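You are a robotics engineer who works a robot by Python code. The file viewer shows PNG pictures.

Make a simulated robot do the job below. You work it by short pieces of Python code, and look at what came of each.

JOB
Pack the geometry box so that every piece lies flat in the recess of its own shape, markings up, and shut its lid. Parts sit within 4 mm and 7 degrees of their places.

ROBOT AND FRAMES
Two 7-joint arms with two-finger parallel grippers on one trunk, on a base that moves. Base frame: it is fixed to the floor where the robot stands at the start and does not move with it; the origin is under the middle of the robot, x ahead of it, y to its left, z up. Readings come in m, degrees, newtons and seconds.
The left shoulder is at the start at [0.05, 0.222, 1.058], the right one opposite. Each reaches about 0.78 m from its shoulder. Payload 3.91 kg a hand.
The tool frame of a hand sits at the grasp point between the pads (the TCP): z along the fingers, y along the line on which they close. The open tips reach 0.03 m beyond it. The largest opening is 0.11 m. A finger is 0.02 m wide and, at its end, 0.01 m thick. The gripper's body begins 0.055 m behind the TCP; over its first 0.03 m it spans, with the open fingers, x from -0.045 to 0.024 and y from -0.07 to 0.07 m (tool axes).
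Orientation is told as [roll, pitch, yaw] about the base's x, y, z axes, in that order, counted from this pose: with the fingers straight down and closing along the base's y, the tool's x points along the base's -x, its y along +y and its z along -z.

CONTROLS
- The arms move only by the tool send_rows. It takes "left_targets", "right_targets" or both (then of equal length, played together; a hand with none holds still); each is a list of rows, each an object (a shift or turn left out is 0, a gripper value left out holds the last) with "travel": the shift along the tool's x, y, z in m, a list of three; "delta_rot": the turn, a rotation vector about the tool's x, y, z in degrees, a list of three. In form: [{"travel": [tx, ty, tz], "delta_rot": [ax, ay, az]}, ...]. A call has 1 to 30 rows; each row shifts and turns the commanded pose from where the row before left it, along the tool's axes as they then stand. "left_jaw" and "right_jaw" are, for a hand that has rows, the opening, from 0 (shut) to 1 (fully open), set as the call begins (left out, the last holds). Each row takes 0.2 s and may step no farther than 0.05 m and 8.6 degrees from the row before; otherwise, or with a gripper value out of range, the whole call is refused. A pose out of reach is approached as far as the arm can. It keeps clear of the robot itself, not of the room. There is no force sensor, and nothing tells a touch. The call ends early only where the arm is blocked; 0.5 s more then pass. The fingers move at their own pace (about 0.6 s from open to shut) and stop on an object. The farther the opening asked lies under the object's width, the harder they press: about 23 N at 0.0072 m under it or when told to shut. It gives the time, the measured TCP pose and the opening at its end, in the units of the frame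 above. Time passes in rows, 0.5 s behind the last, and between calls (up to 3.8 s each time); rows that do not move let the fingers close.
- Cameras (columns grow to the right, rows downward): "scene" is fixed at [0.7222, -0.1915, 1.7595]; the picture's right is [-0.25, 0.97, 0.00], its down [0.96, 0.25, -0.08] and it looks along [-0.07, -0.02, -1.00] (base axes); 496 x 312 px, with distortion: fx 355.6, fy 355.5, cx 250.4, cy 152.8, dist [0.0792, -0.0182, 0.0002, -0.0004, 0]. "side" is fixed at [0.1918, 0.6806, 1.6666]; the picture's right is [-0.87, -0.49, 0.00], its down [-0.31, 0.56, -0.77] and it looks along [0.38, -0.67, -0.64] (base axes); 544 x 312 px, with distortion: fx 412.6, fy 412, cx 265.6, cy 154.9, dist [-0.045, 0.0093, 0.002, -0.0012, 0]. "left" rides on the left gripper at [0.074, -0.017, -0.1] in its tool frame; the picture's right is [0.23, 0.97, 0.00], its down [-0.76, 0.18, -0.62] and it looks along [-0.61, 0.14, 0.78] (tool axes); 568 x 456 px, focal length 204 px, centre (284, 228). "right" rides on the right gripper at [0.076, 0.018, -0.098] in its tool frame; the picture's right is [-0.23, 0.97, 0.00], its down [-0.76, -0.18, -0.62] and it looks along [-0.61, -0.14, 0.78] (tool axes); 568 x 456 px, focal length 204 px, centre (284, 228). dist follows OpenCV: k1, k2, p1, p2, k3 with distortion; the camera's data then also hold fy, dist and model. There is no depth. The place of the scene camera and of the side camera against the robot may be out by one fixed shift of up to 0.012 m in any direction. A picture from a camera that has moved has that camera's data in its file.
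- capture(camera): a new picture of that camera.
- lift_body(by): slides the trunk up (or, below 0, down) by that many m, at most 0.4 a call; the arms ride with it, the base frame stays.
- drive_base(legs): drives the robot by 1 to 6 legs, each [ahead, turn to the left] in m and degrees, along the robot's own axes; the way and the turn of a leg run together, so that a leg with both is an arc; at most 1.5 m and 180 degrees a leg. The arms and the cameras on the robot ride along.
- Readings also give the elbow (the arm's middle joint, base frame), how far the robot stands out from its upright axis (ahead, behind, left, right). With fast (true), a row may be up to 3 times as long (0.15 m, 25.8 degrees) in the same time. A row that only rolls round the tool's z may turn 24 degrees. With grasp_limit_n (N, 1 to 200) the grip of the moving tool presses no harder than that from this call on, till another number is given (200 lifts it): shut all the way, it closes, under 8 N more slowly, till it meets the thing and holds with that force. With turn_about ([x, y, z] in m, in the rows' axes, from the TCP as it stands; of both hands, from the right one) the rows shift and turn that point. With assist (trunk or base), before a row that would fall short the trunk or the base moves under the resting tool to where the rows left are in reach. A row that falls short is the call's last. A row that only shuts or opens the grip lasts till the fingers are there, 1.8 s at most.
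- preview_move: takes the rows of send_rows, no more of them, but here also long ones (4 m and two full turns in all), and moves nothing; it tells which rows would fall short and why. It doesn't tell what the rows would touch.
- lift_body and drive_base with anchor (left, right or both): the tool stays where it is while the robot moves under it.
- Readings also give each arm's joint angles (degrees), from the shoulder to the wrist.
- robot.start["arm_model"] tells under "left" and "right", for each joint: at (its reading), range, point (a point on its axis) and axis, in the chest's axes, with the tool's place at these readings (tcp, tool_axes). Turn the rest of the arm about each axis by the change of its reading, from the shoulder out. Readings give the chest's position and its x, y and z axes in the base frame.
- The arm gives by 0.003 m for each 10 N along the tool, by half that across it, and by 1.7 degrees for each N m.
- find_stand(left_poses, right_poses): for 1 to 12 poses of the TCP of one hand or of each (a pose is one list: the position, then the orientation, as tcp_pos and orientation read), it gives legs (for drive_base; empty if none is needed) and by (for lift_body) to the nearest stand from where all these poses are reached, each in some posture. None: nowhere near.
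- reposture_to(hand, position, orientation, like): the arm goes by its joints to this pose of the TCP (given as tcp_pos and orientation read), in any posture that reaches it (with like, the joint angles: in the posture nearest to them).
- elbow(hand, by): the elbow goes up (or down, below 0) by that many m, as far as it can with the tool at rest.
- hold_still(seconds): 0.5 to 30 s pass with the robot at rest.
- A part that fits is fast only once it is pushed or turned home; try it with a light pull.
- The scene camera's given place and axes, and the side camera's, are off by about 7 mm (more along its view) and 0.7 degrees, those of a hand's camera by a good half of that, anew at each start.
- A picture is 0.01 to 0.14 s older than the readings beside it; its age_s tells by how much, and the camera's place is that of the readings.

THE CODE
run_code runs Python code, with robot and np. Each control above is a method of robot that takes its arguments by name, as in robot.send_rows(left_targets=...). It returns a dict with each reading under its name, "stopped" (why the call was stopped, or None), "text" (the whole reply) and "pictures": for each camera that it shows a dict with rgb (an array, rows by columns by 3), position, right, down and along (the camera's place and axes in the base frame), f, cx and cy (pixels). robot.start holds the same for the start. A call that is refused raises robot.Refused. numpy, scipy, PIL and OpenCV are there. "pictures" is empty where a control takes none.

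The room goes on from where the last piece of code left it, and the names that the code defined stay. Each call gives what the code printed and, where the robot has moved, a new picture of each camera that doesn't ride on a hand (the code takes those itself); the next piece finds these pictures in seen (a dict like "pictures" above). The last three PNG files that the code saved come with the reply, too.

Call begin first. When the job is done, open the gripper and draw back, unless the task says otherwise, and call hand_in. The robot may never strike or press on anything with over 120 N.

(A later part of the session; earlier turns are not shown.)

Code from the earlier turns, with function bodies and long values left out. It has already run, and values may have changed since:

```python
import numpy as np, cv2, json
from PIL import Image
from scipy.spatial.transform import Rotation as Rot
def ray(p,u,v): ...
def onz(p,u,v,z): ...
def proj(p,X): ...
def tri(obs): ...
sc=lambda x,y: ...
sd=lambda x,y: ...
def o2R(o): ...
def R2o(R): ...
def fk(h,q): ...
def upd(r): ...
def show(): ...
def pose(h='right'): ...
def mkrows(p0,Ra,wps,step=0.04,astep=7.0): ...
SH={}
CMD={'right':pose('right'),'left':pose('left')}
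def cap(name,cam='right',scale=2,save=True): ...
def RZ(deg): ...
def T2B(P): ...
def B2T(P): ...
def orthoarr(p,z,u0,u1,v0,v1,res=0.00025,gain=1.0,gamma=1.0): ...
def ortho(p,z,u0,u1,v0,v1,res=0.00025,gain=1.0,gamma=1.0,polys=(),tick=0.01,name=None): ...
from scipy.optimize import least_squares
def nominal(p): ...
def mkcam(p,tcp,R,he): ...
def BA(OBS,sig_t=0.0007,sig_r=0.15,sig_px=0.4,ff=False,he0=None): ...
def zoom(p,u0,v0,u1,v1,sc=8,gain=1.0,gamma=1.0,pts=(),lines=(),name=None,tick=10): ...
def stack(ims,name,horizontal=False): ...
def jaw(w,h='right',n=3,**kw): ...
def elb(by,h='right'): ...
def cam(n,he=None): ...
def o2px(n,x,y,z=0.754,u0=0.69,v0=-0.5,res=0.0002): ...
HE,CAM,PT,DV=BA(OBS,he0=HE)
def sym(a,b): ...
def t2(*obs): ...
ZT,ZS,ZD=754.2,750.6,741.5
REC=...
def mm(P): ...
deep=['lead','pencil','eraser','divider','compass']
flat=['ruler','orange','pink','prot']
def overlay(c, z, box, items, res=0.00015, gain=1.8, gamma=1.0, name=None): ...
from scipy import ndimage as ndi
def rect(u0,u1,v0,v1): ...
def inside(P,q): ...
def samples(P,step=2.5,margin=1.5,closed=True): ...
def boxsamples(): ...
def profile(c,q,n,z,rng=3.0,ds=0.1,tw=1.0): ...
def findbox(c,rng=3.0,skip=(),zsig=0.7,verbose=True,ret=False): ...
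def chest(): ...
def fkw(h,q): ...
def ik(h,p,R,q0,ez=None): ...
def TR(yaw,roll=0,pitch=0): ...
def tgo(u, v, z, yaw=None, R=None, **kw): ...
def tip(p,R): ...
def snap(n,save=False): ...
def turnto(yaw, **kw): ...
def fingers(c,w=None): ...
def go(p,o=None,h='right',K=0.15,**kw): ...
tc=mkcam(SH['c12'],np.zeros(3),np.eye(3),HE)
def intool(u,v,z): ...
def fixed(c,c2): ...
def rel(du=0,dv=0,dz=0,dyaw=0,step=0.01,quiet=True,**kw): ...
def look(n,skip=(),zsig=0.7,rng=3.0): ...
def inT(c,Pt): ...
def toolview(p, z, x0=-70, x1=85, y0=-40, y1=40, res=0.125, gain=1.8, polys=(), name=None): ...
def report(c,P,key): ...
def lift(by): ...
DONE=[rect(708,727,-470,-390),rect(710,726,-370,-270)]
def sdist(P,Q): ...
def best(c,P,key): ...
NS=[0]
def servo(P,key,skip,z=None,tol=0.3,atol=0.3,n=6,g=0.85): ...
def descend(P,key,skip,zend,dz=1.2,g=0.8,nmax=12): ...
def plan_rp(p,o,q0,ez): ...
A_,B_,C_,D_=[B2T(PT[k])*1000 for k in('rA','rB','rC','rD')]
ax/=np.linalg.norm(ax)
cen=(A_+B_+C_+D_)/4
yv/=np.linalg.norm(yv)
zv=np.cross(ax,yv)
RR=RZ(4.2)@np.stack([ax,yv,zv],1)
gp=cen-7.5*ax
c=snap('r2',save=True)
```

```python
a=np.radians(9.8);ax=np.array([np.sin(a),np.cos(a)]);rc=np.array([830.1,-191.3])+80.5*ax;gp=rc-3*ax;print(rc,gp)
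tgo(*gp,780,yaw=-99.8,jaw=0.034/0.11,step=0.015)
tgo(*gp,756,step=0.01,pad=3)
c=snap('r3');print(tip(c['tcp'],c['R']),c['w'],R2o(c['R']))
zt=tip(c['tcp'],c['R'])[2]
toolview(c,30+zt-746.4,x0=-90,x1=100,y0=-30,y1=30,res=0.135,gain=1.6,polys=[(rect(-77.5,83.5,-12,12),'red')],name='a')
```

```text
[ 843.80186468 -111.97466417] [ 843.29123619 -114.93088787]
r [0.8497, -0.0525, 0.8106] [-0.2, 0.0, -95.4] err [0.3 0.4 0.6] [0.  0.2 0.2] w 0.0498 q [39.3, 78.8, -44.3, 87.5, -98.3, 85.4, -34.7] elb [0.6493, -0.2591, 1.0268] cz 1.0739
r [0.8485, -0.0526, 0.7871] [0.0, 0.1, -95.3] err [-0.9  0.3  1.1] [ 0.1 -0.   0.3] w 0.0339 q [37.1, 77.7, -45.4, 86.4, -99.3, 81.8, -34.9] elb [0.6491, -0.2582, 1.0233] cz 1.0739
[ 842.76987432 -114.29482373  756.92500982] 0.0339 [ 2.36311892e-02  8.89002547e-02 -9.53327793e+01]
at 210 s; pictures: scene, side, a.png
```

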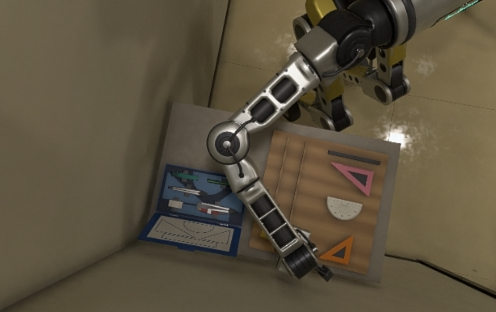

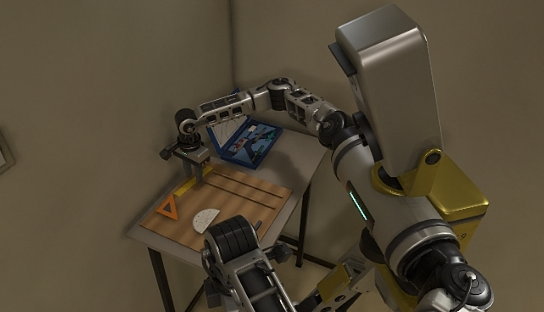

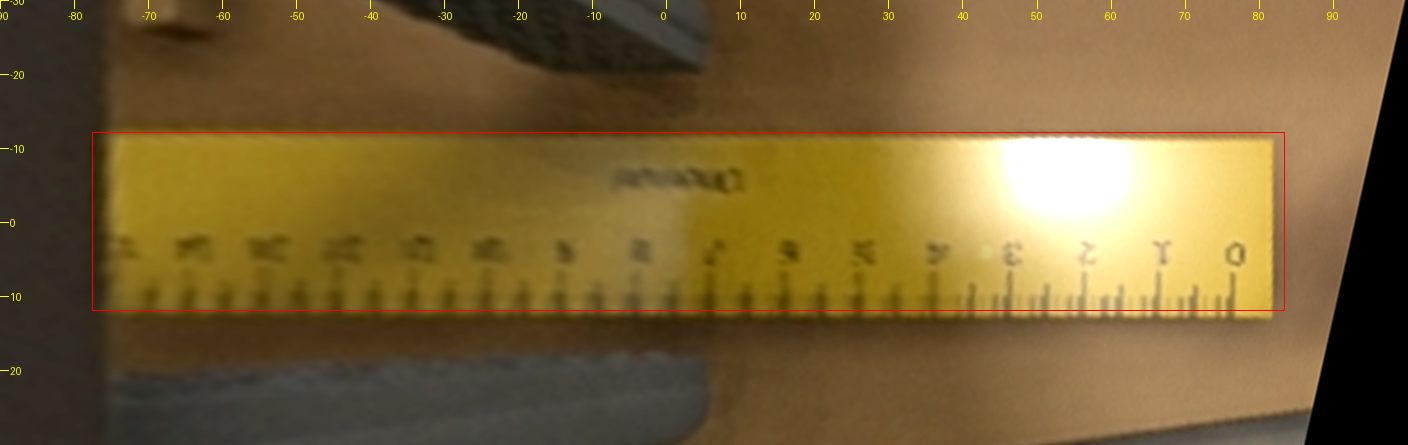

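```python
def toolarr(p,z,xs,ys):
    X,Y=np.meshgrid(xs,ys)
    uv=proj(tc,np.stack([X.ravel(),Y.ravel(),np.full(X.size,z)],1)/1000).astype(np.float32)
    return cv2.remap(p['rgb'].astype(np.float32),uv[:,0].reshape(X.shape),uv[:,1].reshape(X.shape),cv2.INTER_CUBIC)
def rulerz(p,zc,yr=(8.5,11.0),xr=(-50,80)):
    xs=np.arange(*xr,0.1);out=[];zs=np.arange(zc-5,zc+5,0.05)
    for z in zs:
        a=np.log(toolarr(p,z,xs,np.linspace(*yr,6))[...,:2].sum(2)).mean(0);a=a-ndi.gaussian_filter1d(a,25)
        out.append(abs(np.sum(a*np.exp(2j*np.pi*xs/5))))
    return zs[int(np.argmax(out))]
print(rulerz(c,40))
rel(0.7,-0.1,-6,0,step=0.004,pad=2)
for i in range(6):
    c=snap('r4');zt=tip(*CMD['right'])[2];zr=rulerz(c,30+zt-746.4)
    print('cmd %.2f est %.2f ruler top in tool z %.2f'%(zt,tip(c['tcp'],c['R'])[2],zr))
    if zr<29.3: break
    rel(0,0,-1.2,pad=1)
```

```text
39.94999999999972
cmd 750.16 est 750.78 ruler top in tool z 33.96
cmd 748.96 est 749.59 ruler top in tool z 32.71
cmd 747.76 est 748.18 ruler top in tool z 31.86
cmd 746.56 est 747.03 ruler top in tool z 30.41
cmd 745.36 est 746.11 ruler top in tool z 29.66
cmd 744.16 est 745.74 ruler top in tool z 29.66
at 214 s; pictures: scene, side
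```

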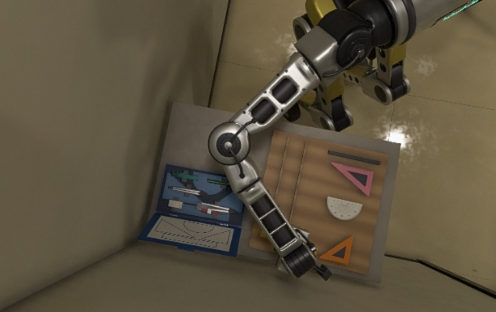

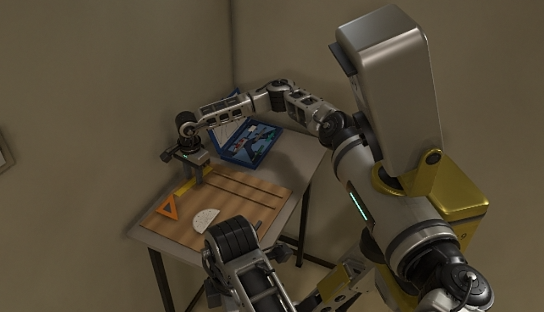

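```python
rel(0,0,2.2,pad=1)
c=snap('r5');print(tip(*CMD['right']),rulerz(c,30))
print(jaw(0,n=7,grasp_limit_n=10))
c=snap('r6');print(rulerz(c,30))
rel(0,0,8,step=0.004,pad=1)
c=snap('r7');print(rulerz(c,30),c['w'])
stack([toolview(SH[n],29.7,x0=-70,x1=95,y0=-25,y1=25,res=0.125,gain=1.6,polys=[(rect(-77.5,83.5,-12,12),'red')]) for n in('r5','r6','r7')],'a')
```

```text
[ 843.85290147 -114.98145745  745.165     ] 29.600000000000065
0.0234
29.500000000000064
29.500000000000064 0.0234
at 218 s; pictures: scene, side, a.png
```

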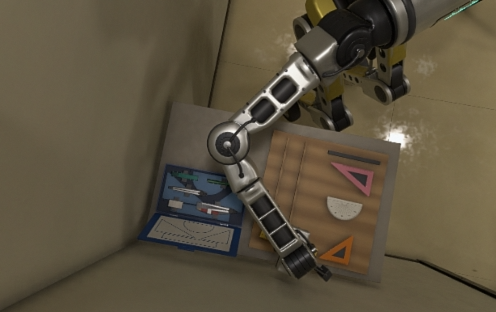

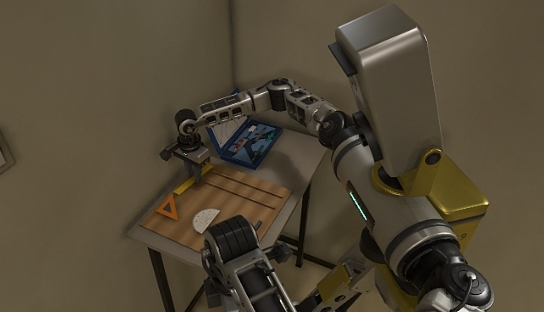

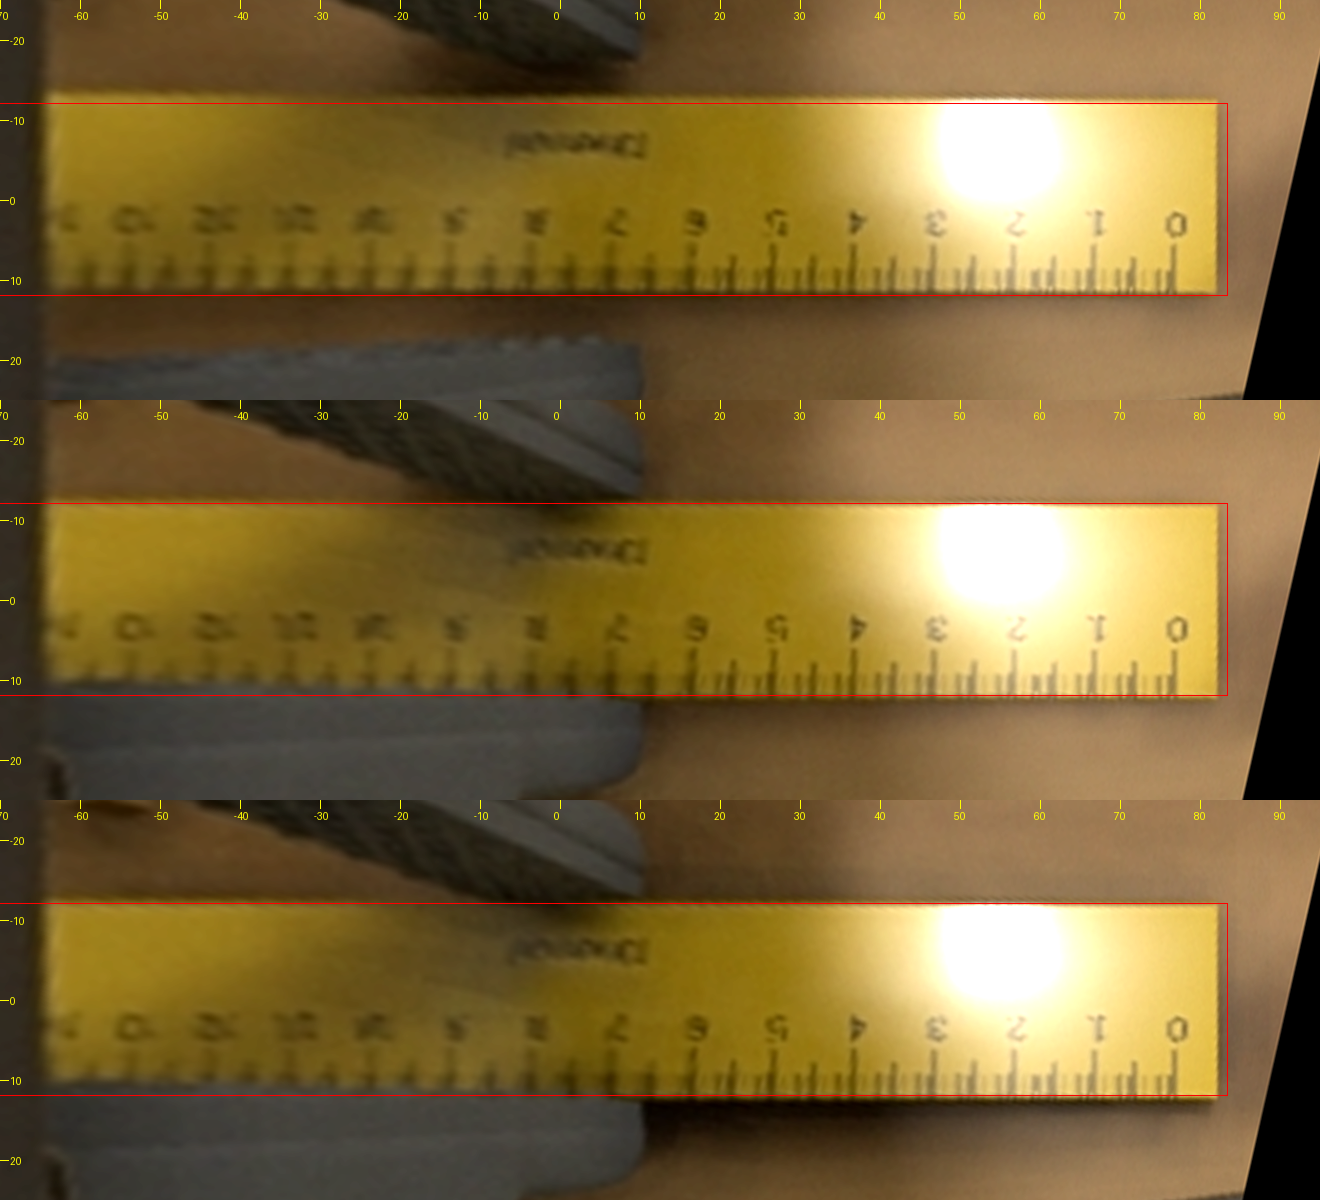

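```python
REC['ruler']=rect(792.3,818.8,-449.1,-285.8);BS=boxsamples()
RUL=[(82.2,-12.2,29.55),(82.2,12.2,29.55),(-78.6,12.0,29.55),(-78.6,-12.4,29.55)]
rel(-10,0,50,step=0.02)
tgo(760,-200,810,yaw=-90,step=0.03,astep=4)
elb(0.12)
Rt=RZ(4.2)@Rot.from_euler('y',-5,degrees=True).as_matrix()@o2R([0,0,-90])
tgo(770,-369.2,800,R=Rt,step=0.03)
tgo(804,-369.2,785,R=Rt,step=0.015)
tgo(805.5,-369.2,767,R=Rt,step=0.01,pad=2)
SK=DONE+[rect(775,835,-520,-280)]
c=look('r8',skip=SK);Q=report(c,RUL,'ruler');print(best(c,RUL,'ruler'),rulerz(c,30))
overlay(c,Q[:,2].mean(),(740,845,-460,-270),[(REC[k],ZT,'lime') for k in flat]+[(REC['ruler'],Q[:,2].mean(),'red')],res=0.00013,gain=1.8,name='a')
```

```text
r [0.7712, -0.1447, 0.8392] [0.0, 0.1, -86.0] err [-1.4 -0.9 -0.8] [ 0.1  0.  -0.2] w 0.0234 q [34.9, 109.6, -57.8, 109.3, -80.7, 65.1, -46.8] elb [0.5807, -0.3236, 1.15] cz 1.0721
elbow None [0.6113, -0.2027, 1.2626] [-15.7, 134.6, -40.2, 109.2, -39.3, 33.4, -70.1] err [-1.4 -0.5 -0.2]
r [0.7922, -0.313, 0.8287] [5.0, 0.2, -85.4] err [-0.2 -1.  -1.2] [0.2 0.  0.4] w 0.0234 q [10.7, 123.8, -72.2, 92.5, -38.1, 37.0, -98.5] elb [0.573, -0.2884, 1.222] cz 1.0736
r [0.8281, -0.309, 0.8155] [4.9, 0.2, -85.5] err [1.8 0.5 0.6] [0.2 0.1 0.3] w 0.0234 q [6.9, 117.1, -65.6, 83.0, -40.1, 41.1, -97.0] elb [0.595, -0.2919, 1.1952] cz 1.0736
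r [0.8289, -0.3091, 0.7972] [5.0, 0.2, -85.4] err [1.1 0.3 0.3] [0.2 0.  0.4] w 0.0234 q [6.0, 114.6, -65.5, 82.0, -41.1, 39.4, -96.5] elb [0.598, -0.2915, 1.1828] cz 1.0736
box seen at offset du,dv -0.12 0.00 rot 0.18 dz 0.13  n 82 mad 0.12
tip [ 806.08 -368.91  766.94] ori [  5.07   0.18 -89.83] | cmd [ 805.67 -369.17  767.05] w 0.0234
piece [[793.6, -286.7, 766.6], [817.9, -286.7, 768.7], [818.2, -447.5, 768.2], [793.9, -447.5, 766.1]]
clear [0.9, 0.9, 0.6, 1.6]
(array([-0.38289403, -0.33676804, -0.09558871]), array([1.34471254, 0.88147395, 0.58264284, 1.55537121]), array([1.09890162, 1.23816535, 1.09661947, 1.23900407])) 29.500000000000064
at 226 s; pictures: scene, side, a.png
```

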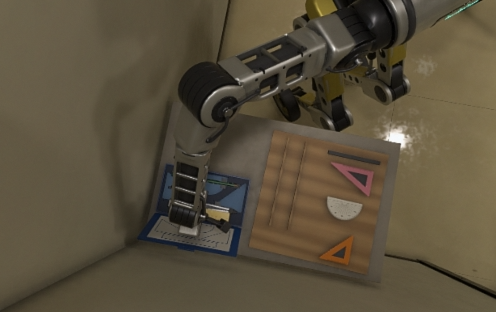

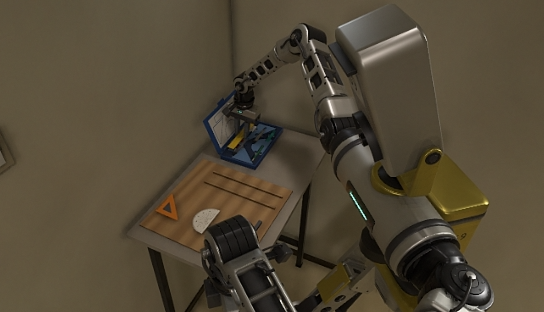

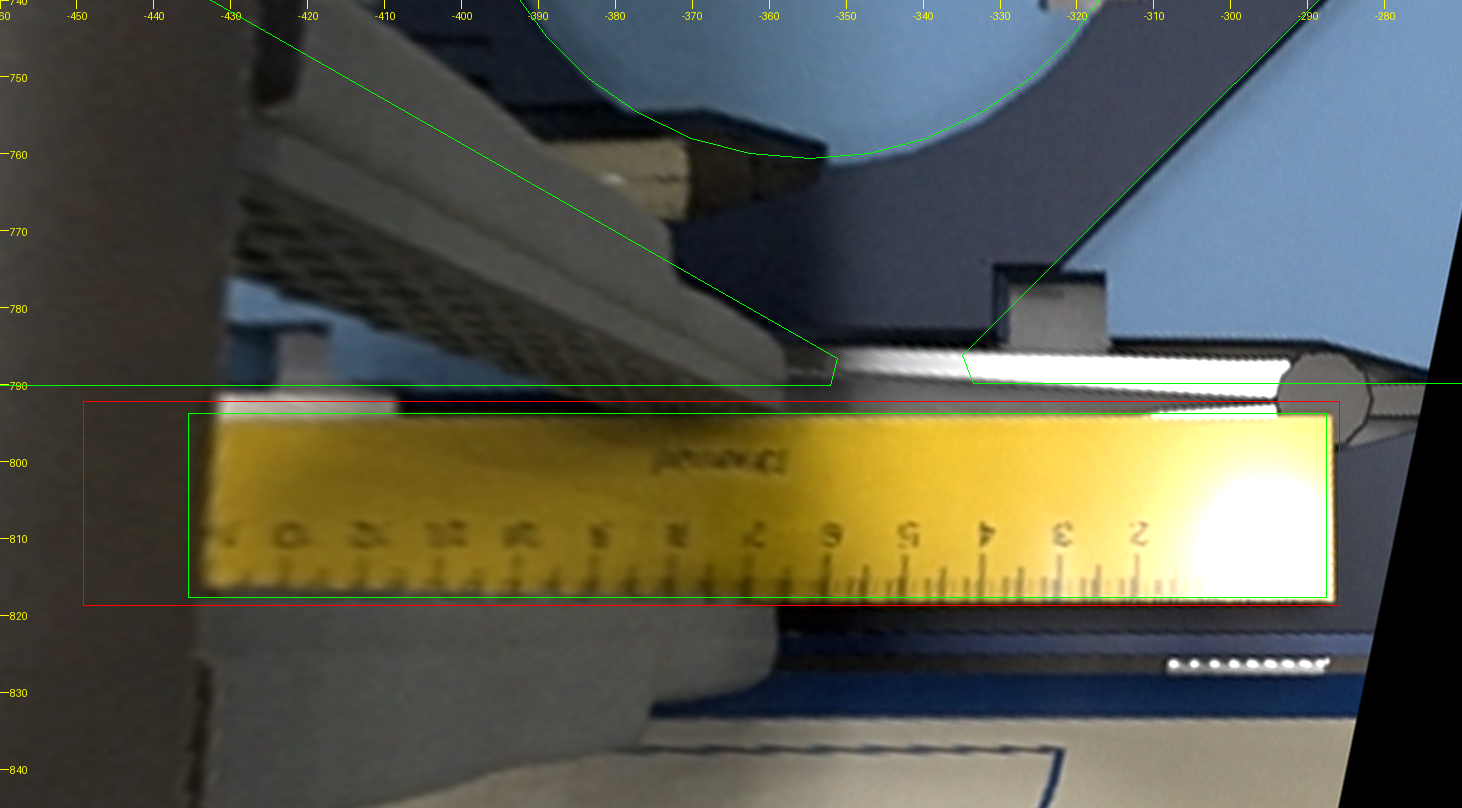

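```python
rel(-0.3,-0.3,-6,0,step=0.004,pad=1)
c=servo(RUL,'ruler',SK,n=3,tol=0.35,atol=0.2,g=0.6)
rel(0,0,-2,0,pad=1)
c=servo(RUL,'ruler',SK,z=757.3,n=5,tol=0.3,atol=0.2,g=0.6)
Q=report(c,RUL,'ruler')
overlay(c,Q[:,2].mean(),(740,845,-460,-270),[(REC[k],ZT,'lime') for k in flat]+[(REC['ruler'],Q[:,2].mean(),'red')],res=0.00013,gain=1.8,name='a')
```

```text
box seen at offset du,dv 0.32 -0.13 rot 0.11 dz 0.21  n 78 mad 0.12
tip [ 804.53 -368.98  760.97] ori [  4.98   0.1  -89.82] | cmd [ 805.37 -369.47  761.05] w 0.0234
   need [ 1.16 -0.27 -0.11] dz 0.0 clear [-0.2  0.9  2.1  1.5] best 1.10
box seen at offset du,dv -0.11 0.55 rot 0.13 dz 0.12  n 79 mad 0.11
tip [ 806.18 -370.24  760.87] ori [  5.01   0.21 -89.84] | cmd [ 806.07 -369.63  761.05] w 0.0234
   need [-0.49  0.99 -0.09] dz 0.0 clear [1.5 2.2 0.5 0.2] best 1.09
box seen at offset du,dv 0.11 -0.63 rot -0.02 dz 1.81  n 80 mad 0.11
tip [ 805.03 -368.82  759.62] ori [  4.99   0.19 -90.24] | cmd [ 805.77 -369.04  761.05] w 0.0234
   need [ 0.66 -0.43  0.31] dz 0.0 clear [0.  0.8 1.3 1.6] best 1.09
box seen at offset du,dv 0.10 0.37 rot 0.03 dz 0.72  n 78 mad 0.11
tip [ 805.96 -370.04  760.68] ori [  5.09   0.19 -89.83] | cmd [ 806.17 -369.29  761.05] w 0.0234
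   need [-0.26  0.79 -0.1 ] dz 0.0 clear [1.2 2.  0.7 0.4] best 1.10
box seen at offset du,dv 0.13 0.10 rot 0.07 dz 0.07  n 78 mad 0.12
tip [ 805.38 -370.1   759.15] ori [  5.1    0.16 -89.77] | cmd [ 806.17 -369.29  759.05] w 0.0234
   need [ 0.31  0.85 -0.16] dz -1.8 clear [0.6 2.1 1.2 0.4] best 1.10
box seen at offset du,dv 0.93 0.01 rot 0.09 dz 1.65  n 80 mad 0.09
tip [ 804.45 -368.8   756.19] ori [  5.13   0.22 -89.79] | cmd [ 806.36 -368.78  757.2 ] w 0.0234
   need [ 1.25 -0.44 -0.13] dz 1.1 clear [-0.3  0.8  2.2  1.7] best 1.10
box seen at offset du,dv 0.37 -0.10 rot 0.02 dz 0.76  n 80 mad 0.13
tip [ 805.57 -368.72  757.19] ori [  5.12   0.2  -90.29] | cmd [ 807.11 -369.05  758.31] w 0.0234
   need [ 0.13 -0.53  0.36] dz 0.1 clear [0.5 0.7 0.7 1.7] best 1.10
box seen at offset du,dv 0.06 0.17 rot 0.09 dz 0.10  n 78 mad 0.12
tip [ 806.1  -369.15  758.  ] ori [  5.12   0.14 -89.8 ] | cmd [ 807.18 -369.36  758.31] w 0.0234
   need [-0.4  -0.1  -0.13] dz -0.7 clear [1.3 1.1 0.5 1.3] best 1.10
box seen at offset du,dv -0.41 0.17 rot 0.10 dz 0.11  n 79 mad 0.10
tip [ 806.27 -370.1   757.76] ori [  5.06   0.14 -89.82] | cmd [ 806.94 -369.42  757.61] w 0.0234
   need [-0.58  0.86 -0.11] dz -0.5 clear [1.5 2.1 0.4 0.4] best 1.10
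box seen at offset du,dv 0.16 0.17 rot 0.06 dz 0.07  n 77 mad 0.14
tip [ 805.93 -368.99  757.54] ori [  5.09   0.17 -89.78] | cmd [ 806.59 -368.91  757.15] w 0.0234
   need [-0.24 -0.26 -0.15] dz -0.2 clear [1.1 1.  0.7 1.5] best 1.09
piece [[793.4, -286.8, 757.1], [817.7, -286.8, 759.3], [818.1, -447.6, 758.8], [793.8, -447.6, 756.7]]
clear [1.0, 1.0, 0.7, 1.5]
at 233 s; pictures: scene, side, a.png
```

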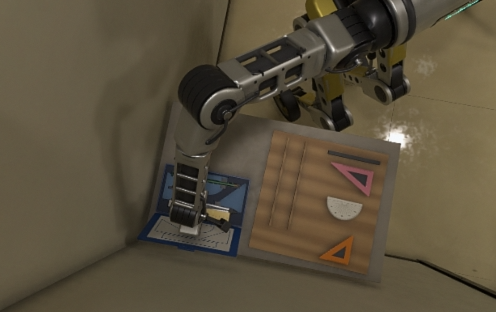

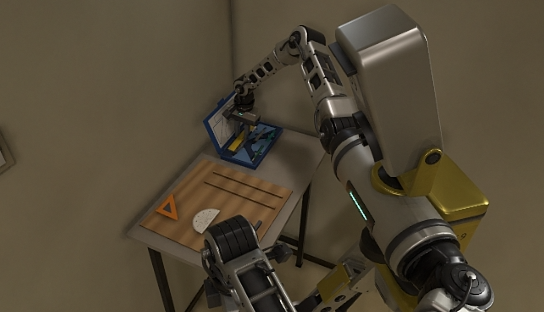

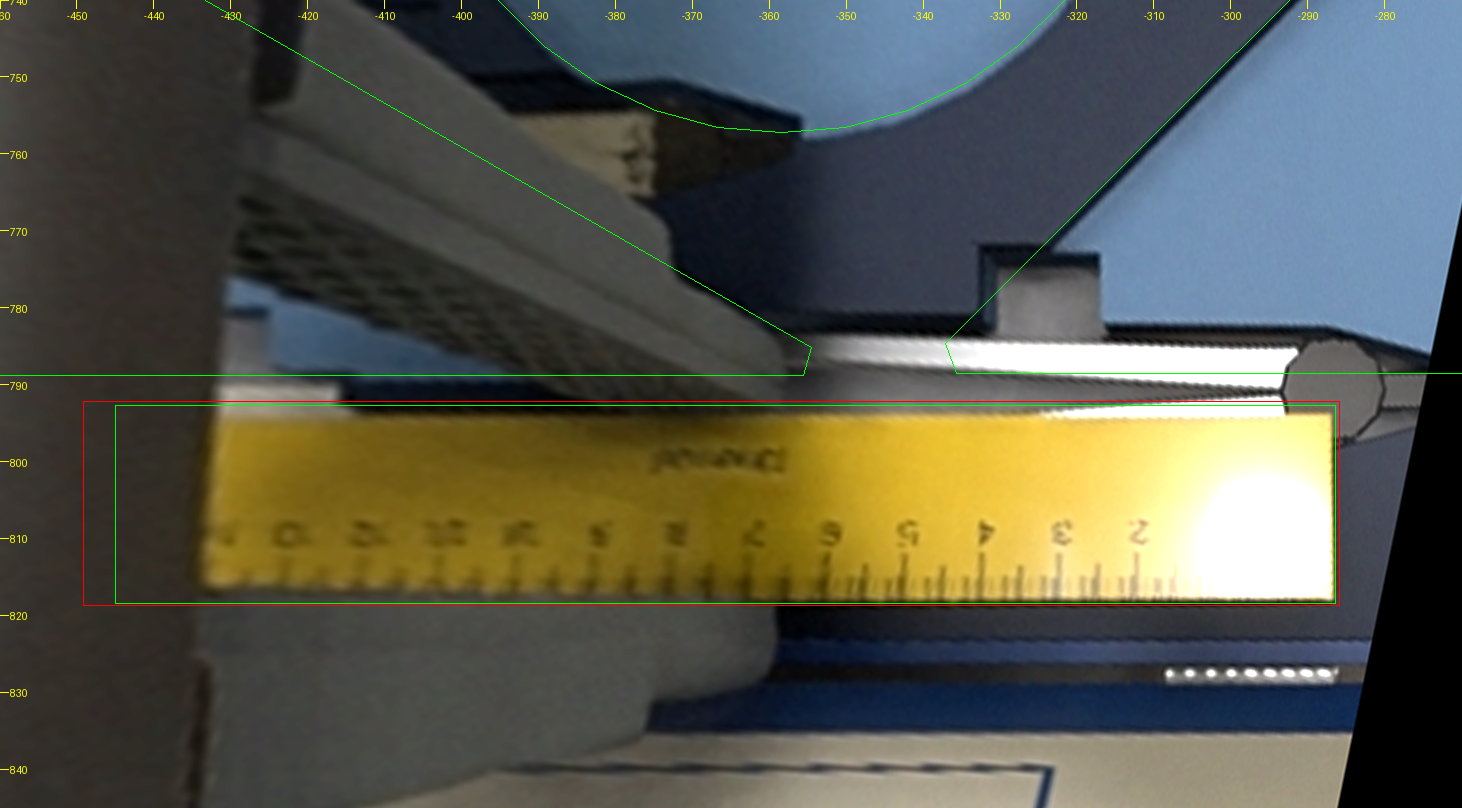

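```python
print(jaw(0.0272,n=4))
rel(du=-2,dz=20)
tgo(770,-362,805,yaw=-90,jaw=1,step=0.02,pad=4)
DONE.append(rect(790,821,-451,-284))
c=look('r9',skip=DONE)
overlay(c,752.7,(740,845,-470,-260),[(REC[k],ZT,'lime') for k in flat],res=0.00014,gain=1.8,name='a')
```

```text
0.0273
r [0.795, -0.3065, 0.8349] [-0.1, 0.0, -85.9] err [ 0.6 -1.9 -0.1] [-0.   0.1 -0.1] w 0.1102 q [5.9, 123.0, -66.5, 89.1, -37.8, 44.3, -96.5] elb [0.5861, -0.2842, 1.2214] cz 1.0732
box seen at offset du,dv 2.28 -1.12 rot -0.11 dz 0.71  n 108 mad 0.19
tip [ 768.06 -361.72  804.48] ori [-6.000e-02 -3.000e-02 -9.009e+01] | cmd [ 770.06 -362.29  804.98] w 0.1102
at 236 s; pictures: scene, side, a.png
```

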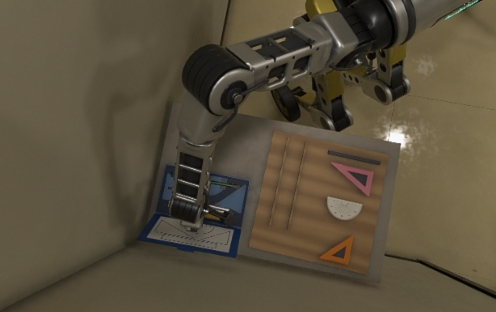

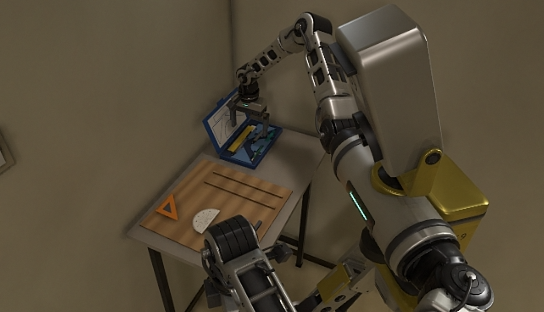

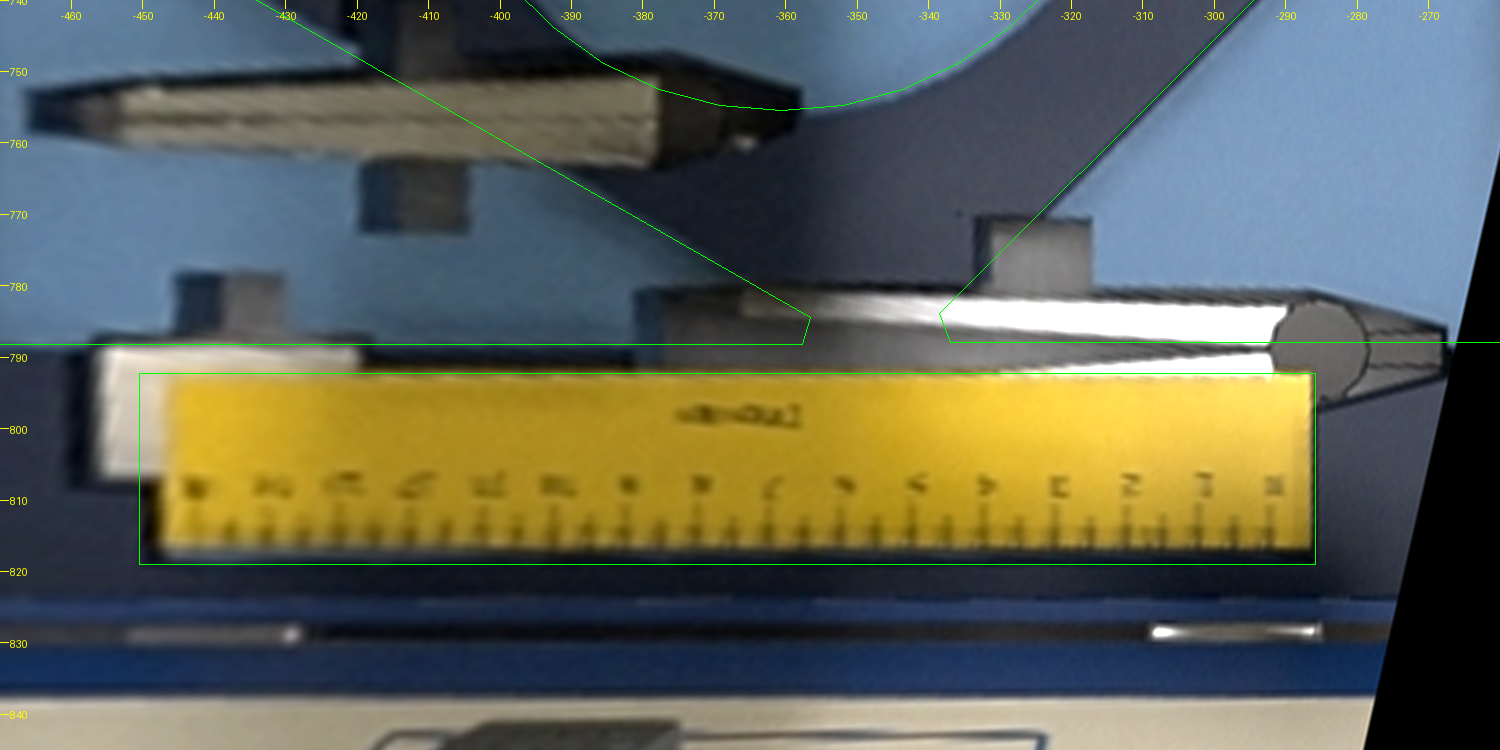

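```python
tgo(720,-200,820,yaw=-90,quiet=True,jaw=0.06/0.11)
tgo(660,40,810,yaw=-130)
elb(0.08)
tgo(625,48,800,yaw=-180)
c=snap('g0')
overlay(c,754,(560,700,-50,110),[],res=0.00012,gain=1.5,name='a')
```

```text
r [0.6535, 0.0895, 0.8402] [0.0, -0.1, -125.5] err [-1.8  1.3  0.2] [-0.1  0.1  0.3] w 0.0601 q [-38.1, 147.1, 10.0, 124.0, -64.7, 35.8, 36.7] elb [0.6409, -0.0846, 1.2625] cz 1.0739
elbow None [0.6409, -0.0846, 1.2625] [-38.1, 147.0, 9.9, 124.0, -64.7, 35.8, 36.6] err [-1.5  1.   0.2]
r [0.6203, 0.0932, 0.83] [0.1, 0.0, -176.0] err [ 0.5 -0.4 -0. ] [-0.1 -0.  -0.2] w 0.0601 q [-46.5, 135.3, 24.6, 129.2, -83.1, 48.5, 104.9] elb [0.6703, -0.1178, 1.207] cz 1.0732
at 243 s; pictures: scene, side, a.png
```

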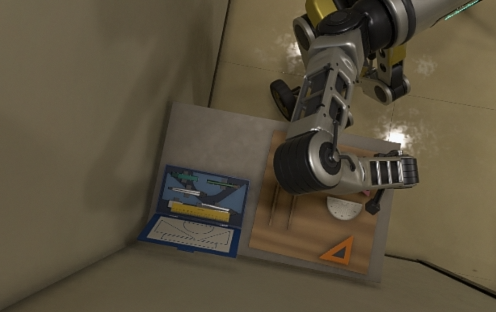

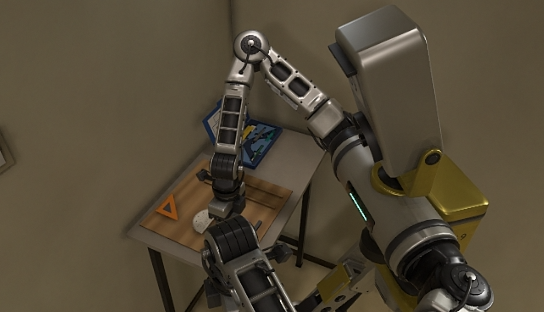

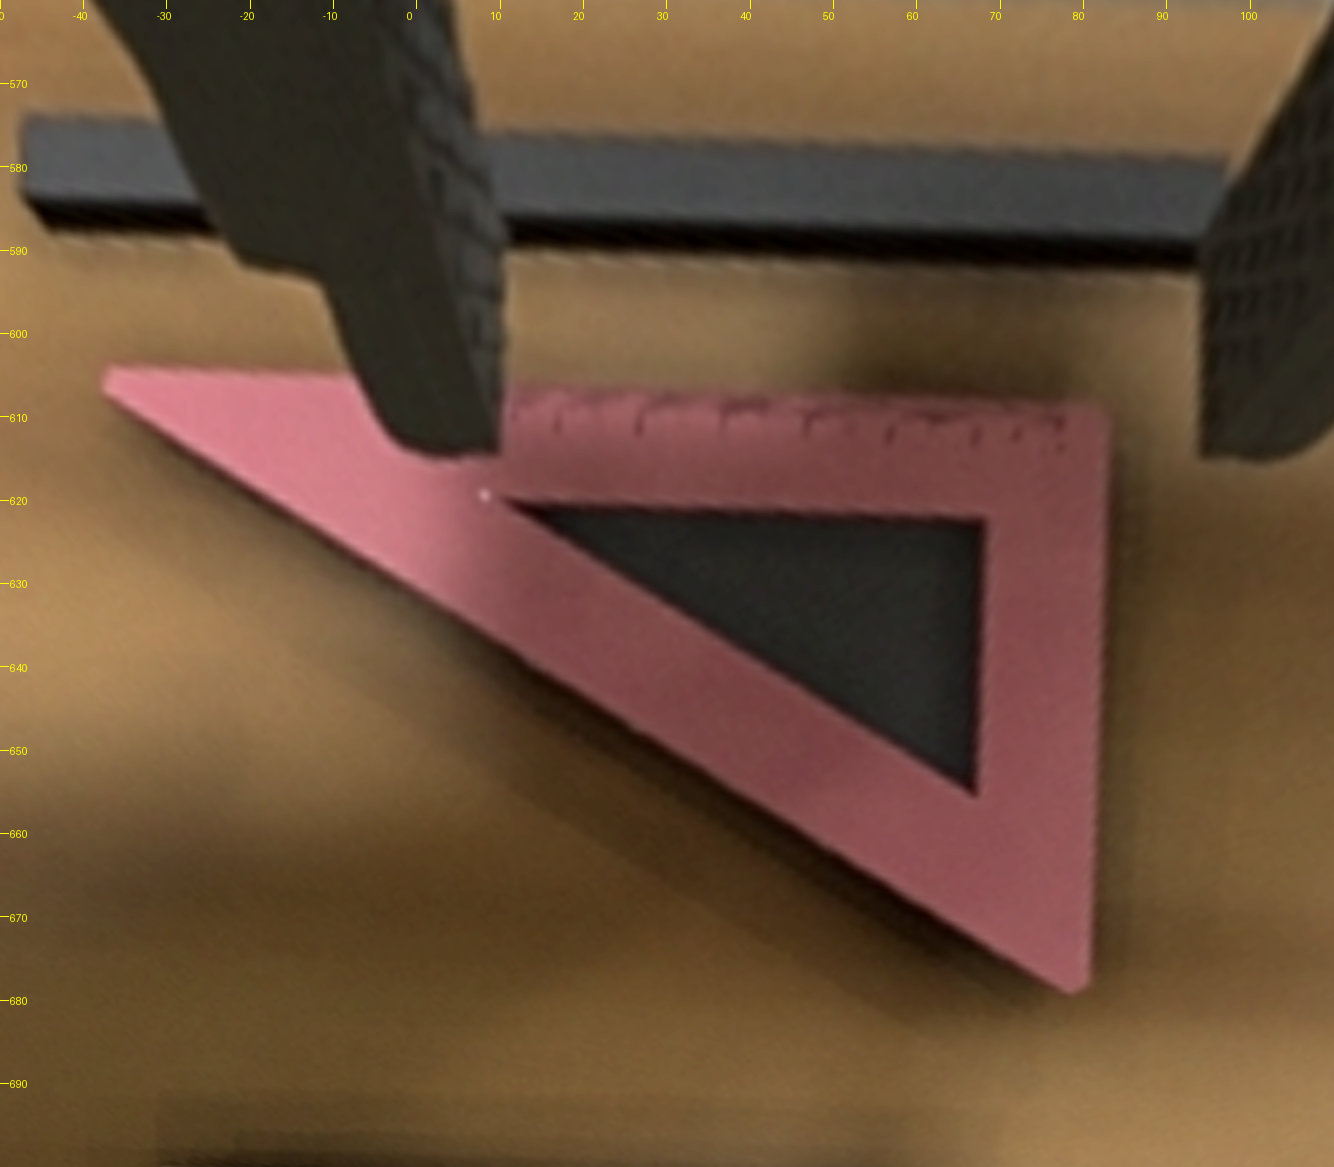

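```python
FEAT={'pink':lambda v:v[:,0]+v[:,2]-2*v[:,1],'orange':lambda v:v[:,0]-1.25*v[:,1],'prot':lambda v:v[:,0]*0.5+v[:,2]*0.5,'ruler':lambda v:0.5*(v[:,0]+v[:,1])-v[:,2]}
def xf(P,x): return np.array(P,float)@RZ(x[2])[:2,:2].T+np.array(x[:2])
def toolcam(p):
    # a camera in a mirrored tool frame: (tool x, -tool y, -tool z), so that z is up; given in 'base' axes for profile()
    M=RZ(4.2)@np.diag([1.,-1,-1]);q=dict(tc);q['rgb']=p['rgb'];q.pop('f32',None)
    for k in('position','right','down','along'): q[k]=M@tc[k]
    return q
def fitpoly(c,polys,x0,z0,feat,rng=2.5,thr=6,zsig=5,it=3,mask=None,verbose=True):
    # polys: [(polygon, +1 outer / -1 hole)], x0=(u,v,deg)
    x=np.array(x0,float);z=z0;o=B2T(c['position'])*1000
    S=[(q,n*s,(j,i)) for j,(P,s) in enumerate(polys) for q,n,i in samples(P,step=2,margin=2)]
    for k in range(it):
        M=[]
        for q0,n0,idn in S:
            q=xf([q0],x)[0];n=RZ(x[2])[:2,:2]@n0
            if mask and mask(q): continue
            s,v=profile(c,q,n,z,rng+1)
            if v is None: continue
            g=-ndi.gaussian_filter1d(feat(v),3,order=1)*10
            i=np.argmax(np.where(np.abs(s)<=rng,g,-1e9))
            if g[i]<thr or abs(s[i])>rng-.15: continue
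            M.append((q,n,s[i],idn))
        A=np.array([[n[0],n[1],-n[0]*(q[1]-x[1])+n[1]*(q[0]-x[0]),np.dot(n,q-o[:2])/(o[2]-z)] for q,n,d,_ in M]);b=np.array([m[2] for m in M])
        d=least_squares(lambda d:np.r_[(A@d-b)/0.25,(z+d[3]-z0)/zsig*3],np.zeros(4),loss='soft_l1' if k==0 else 'cauchy',x_scale=[1,1,.01,1]).x
        x+=[d[0],d[1],np.degrees(d[2])];z+=d[3];res=b-A@d
    E={}
    for m,r_ in zip(M,res): E.setdefault(m[3],[]).append(r_)
    if verbose: print('fit',x.round(2),'z %.2f'%z,'n',len(M),'mad %.2f'%np.median(np.abs(res)),{k:(round(float(np.median(v)),2),len(v)) for k,v in E.items()} if len(E)<10 else '')
    return x,z
# pink in its own frame: origin at the right angle, +y along the long leg, -x along the short leg (as it lies in the box)
PK=[(0,2),(0,120.6),(-3.0,121.2),(-71.0,2.3),(-69.8,0),(-2,0)];PKH=[(-14.5,14.5),(-14.5,72.8),(-48,14.5)]
PKM=[(PK,1),(PKH,-1)]
for n in('g0','c12','c6','s1'): fitpoly(cam(n),PKM,(608.3,83.35,177.9),754,FEAT['pink'],zsig=0.05)
tgo(640,46,815,quiet=True)
turnto(87.9,d=267.9)
```

```text
fit [608.69  83.32 177.86] z 754.01 n 222 mad 0.20 {(0, 0): (0.15, 50), (0, 2): (0.2, 67), (0, 4): (0.1, 32), (1, 0): (0.0, 27), (1, 1): (0.6, 31), (1, 2): (0.1, 15)}
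fit [607.63  83.45 178.14] z 754.00 n 197 mad 0.10 {(0, 0): (-0.1, 27), (0, 2): (0.1, 67), (0, 4): (-0.01, 28), (1, 0): (-0.1, 28), (1, 1): (0.39, 32), (1, 2): (0.01, 15)}
fit [607.75  83.86 177.85] z 754.00 n 191 mad 0.12 {(0, 0): (0.07, 55), (0, 2): (0.12, 61), (1, 0): (0.05, 28), (1, 1): (0.5, 32), (1, 2): (-0.0, 15)}
fit [607.76  83.87 178.03] z 754.01 n 205 mad 0.19 {(0, 0): (0.11, 47), (0, 2): (0.2, 67), (0, 4): (0.09, 32), (1, 0): (-0.01, 20), (1, 1): (0.51, 24), (1, 2): (-0.09, 15)}
turn 267.9 None [0.6347, 0.0916, 0.8444] [0.1, -0.1, 92.1] [-51.8, 124.4, 35.8, 127.3, -85.2, 61.2, -167.1] [0.683, -0.1591, 1.1713]
at 247 s; pictures: scene, side
```

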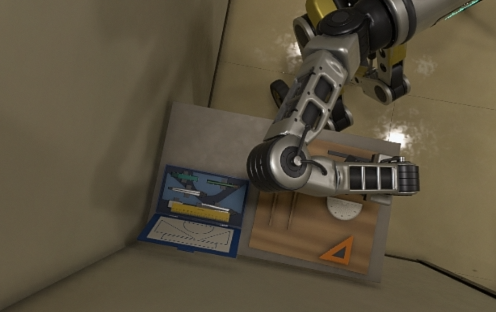

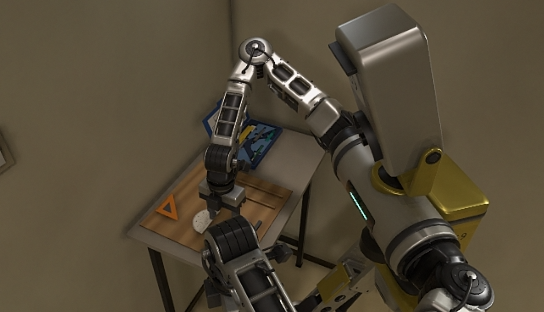

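```python
PK=[(0.05,2),(0.05,120.6),(-3.1,121.2),(-71.15,2.35),(-69.8,-0.05),(-2,-0.05)];PKH=[(-14.5,14.5),(-14.5,71.8),(-47.45,14.5)];PKM=[(PK,1),(PKH,-1)]
gp=xf([(-7.25,37.3)],(607.9,83.6,178.0))[0];print(gp)
tgo(*gp,790,yaw=88,jaw=0.0195/0.11,step=0.015)
tgo(*gp,765,step=0.01,pad=4)
c=snap('g1');zt=tip(c['tcp'],c['R'])[2];print(zt,c['w'])
def inhand(c,model,x0,z0,feat,**kw):
    return fitpoly(toolcam(c),model,x0,-z0,FEAT[feat],**kw)
def tooloverlay(c,model,x,z,box=(-60,95,-70,30),name=None,gain=1.6,extra=()):
    w=c['w']*500
    polys=[(xf(P,x)*[1,-1],'lime') for P,s in model]+[(rect(-10,10,w,w+10),'red'),(rect(-10,10,-w,-w-10),'red')]+list(extra)
    return toolview(c,-z,*box,res=0.125,gain=gain,polys=polys,name=name)
x,z=inhand(c,PKM,(-37.3,-7.25,-90),30+zt-754,'pink')
tooloverlay(c,PKM,x,z,box=(-60,95,-75,25),name='a')
```

```text
[613.84383227  46.0697008 ]
r [0.6077, 0.0908, 0.8202] [0.0, -0.1, 92.2] err [-1.1 -0.1  0.2] [0.1 0.  0. ] w 0.04 q [-53.9, 129.7, 32.1, 130.9, -90.4, 54.5, -158.6] elb [0.686, -0.1292, 1.1784] cz 1.074
r [0.6079, 0.09, 0.7942] [0.0, 0.0, 92.2] err [-0.9 -0.9 -0.8] [ 0. -0. -0.] w 0.0186 q [-58.5, 131.5, 31.1, 129.3, -94.9, 51.2, -155.9] elb [0.688, -0.1175, 1.1642] cz 1.074
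764.5740981975989 0.0186
fit [-37.51  -5.96 -90.17] z -40.60 n 197 mad 0.11 {(0, 0): (-0.0, 57), (0, 2): (-0.01, 67), (0, 4): (0.12, 16), (1, 0): (-0.1, 27), (1, 1): (-0.1, 27), (1, 2): (0.22, 3)}
at 250 s; pictures: scene, side, a.png
```

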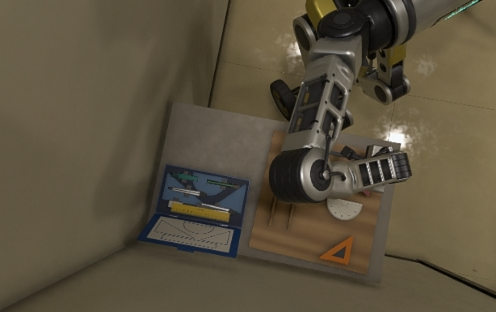

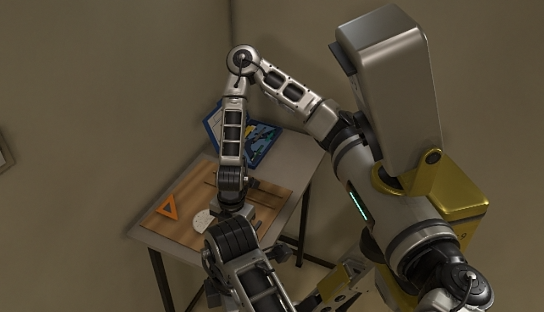

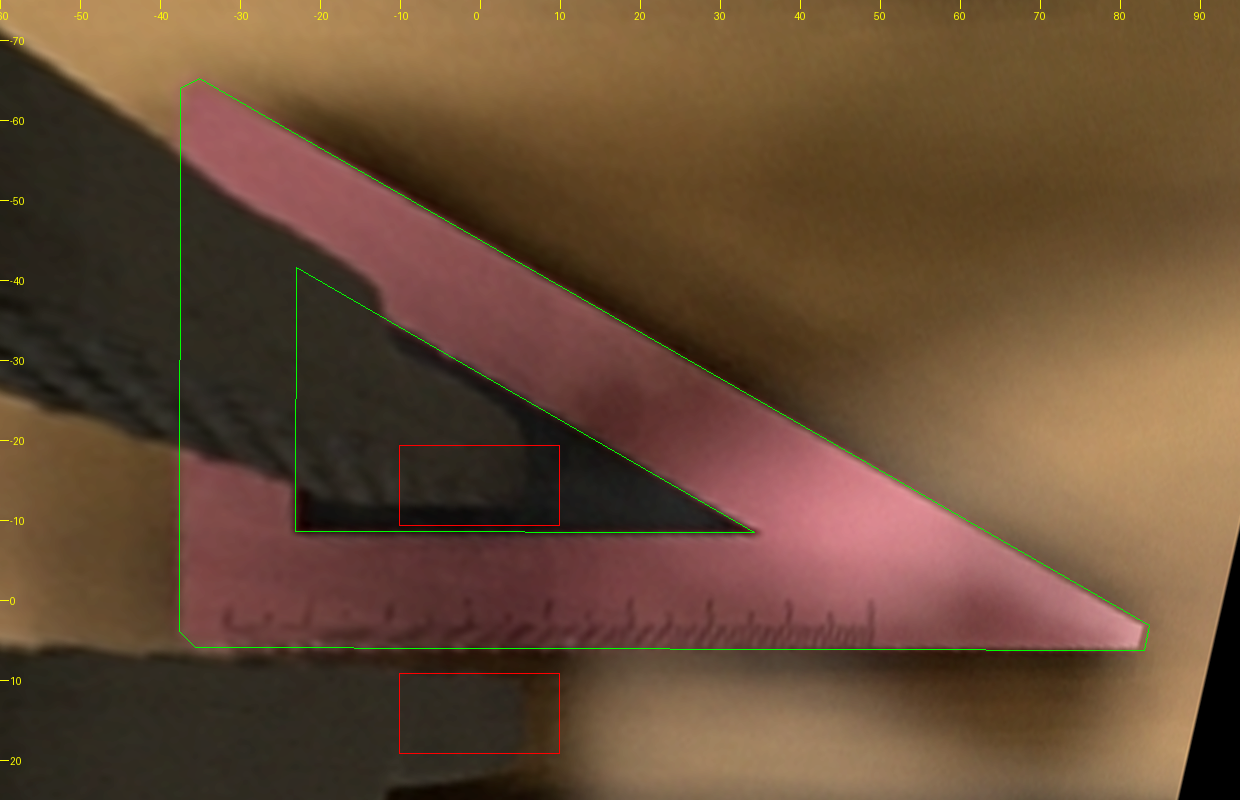

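```python
PK=[(0.05,2),(0.05,120.1),(-3.2,120.7),(-71.15,2.35),(-69.8,-0.05),(-2,-0.05)];PKM=[(PK,1),(PKH,-1)]
def trel(dX,dY,dz,dth=0,**kw):
    R=CMD['right'][1];d=B2T(R@np.array([dX,-dY,0]));return rel(d[0],d[1],dz,dth,**kw)
def touchdown(model,feat,xw,gp,x,z,zstop,steps=10,dz=1.0):
    # xw: wanted pose in the hand; gp: point of the piece that goes under the tcp
    last=None
    for i in range(steps):
        NS[0]+=1;c=snap('v%d'%NS[0]);x,z=inhand(c,model,x,-z,feat,zsig=50,verbose=False)
        e=xf([gp],x)[0];zc=tip(*CMD['right'])[2]
        print('cmd z %.2f top in tool %.2f off %s rot %.2f'%(zc,-z,e.round(2),x[2]-xw[2]))
        if (last is not None and -z<30.6 and abs(z-last)<0.35*dz) or zc<zstop: break
        last=z;d=min(max(-z-30.8,dz),5)
        k=0.6 if -z>31 else 0
        trel(k*e[0],k*e[1],-d,k*(x[2]-xw[2]),pad=1,step=0.004);z=z+min(d,max(-z-29.5,0))
    return c,x,z
c,x,z=touchdown(PKM,'pink',(-37.3,-7.25,-90),(-7.25,37.3),x,z,751.0)
tooloverlay(c,PKM,x,z,box=(-60,95,-75,25),name='a')
```

```text
cmd z 764.88 top in tool 40.47 off [-0.13  1.18] rot -0.14
cmd z 759.88 top in tool 35.61 off [-0.66 -0.14] rot -0.20
cmd z 755.07 top in tool 31.85 off [-0.47 -0.88] rot -0.13
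cmd z 754.03 top in tool 31.85 off [-0.43 -0.75] rot -0.14
cmd z 752.98 top in tool 31.78 off [-0.37 -0.84] rot -0.10
cmd z 751.98 top in tool 31.90 off [-0.37 -0.75] rot 0.22
cmd z 750.88 top in tool 31.88 off [-0.43 -0.71] rot 0.21
at 254 s; pictures: scene, side, a.png
```

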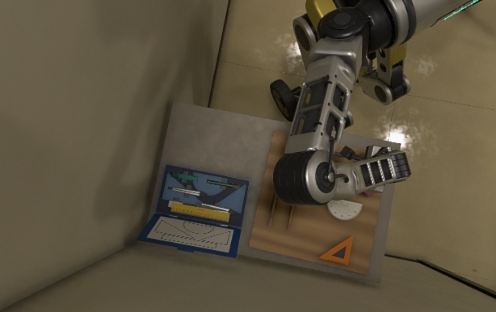

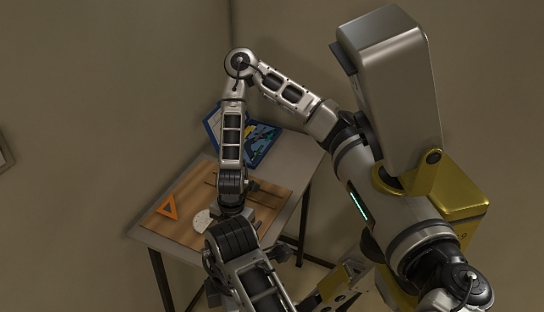

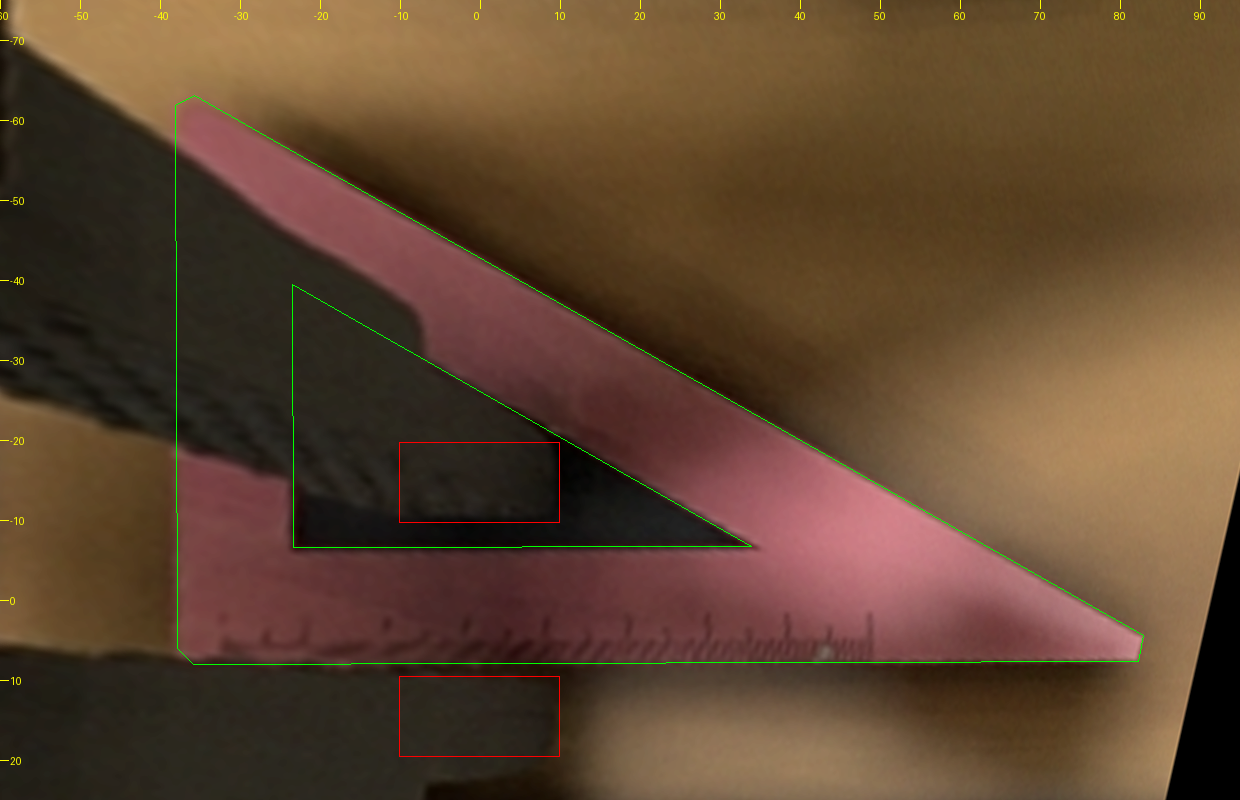

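```python
def touchdown(model,feat,xw,gp,x,z,zstop,steps=10,dz=1.0):
    last=None
    for i in range(steps):
        NS[0]+=1;c=snap('v%d'%NS[0]);x,z=inhand(c,model,x,-z,feat,zsig=50,verbose=False)
        e=xf([gp],x)[0];zc=tip(*CMD['right'])[2]
        print('cmd z %.2f top in tool %.2f off %s rot %.2f'%(zc,-z,e.round(2),x[2]-xw[2]))
        if (last is not None and abs(z-last)<0.3*dz) or zc<zstop: break
        last=z;d=min(max(-z-33,dz),5)
        k=0.5 if -z>32.5 else 0
        trel(k*e[0],k*e[1],-d,k*(x[2]-xw[2]),pad=1,step=0.004);z=z+min(d,max(-z-29.5,0))
    return c,x,z
rel(dz=10,step=0.005)
trel(-6.4,-0.4,0,0,pad=1)
c,x,z=touchdown(PKM,'pink',(-31.3,-7.25,-90),(-7.25,31.3),(-31.3,-7.25,-90),-36.5,752.0)
tooloverlay(c,PKM,x,z,box=(-60,95,-75,25),name='a')
```

```text
cmd z 760.88 top in tool 37.65 off [-0.42 -0.68] rot 0.18
cmd z 756.23 top in tool 32.42 off [-0.34 -0.14] rot 0.21
cmd z 755.23 top in tool 32.00 off [-0.38 -0.1 ] rot 0.21
cmd z 754.23 top in tool 31.83 off [-0.34 -0.14] rot 0.21
at 257 s; pictures: scene, side, a.png
```

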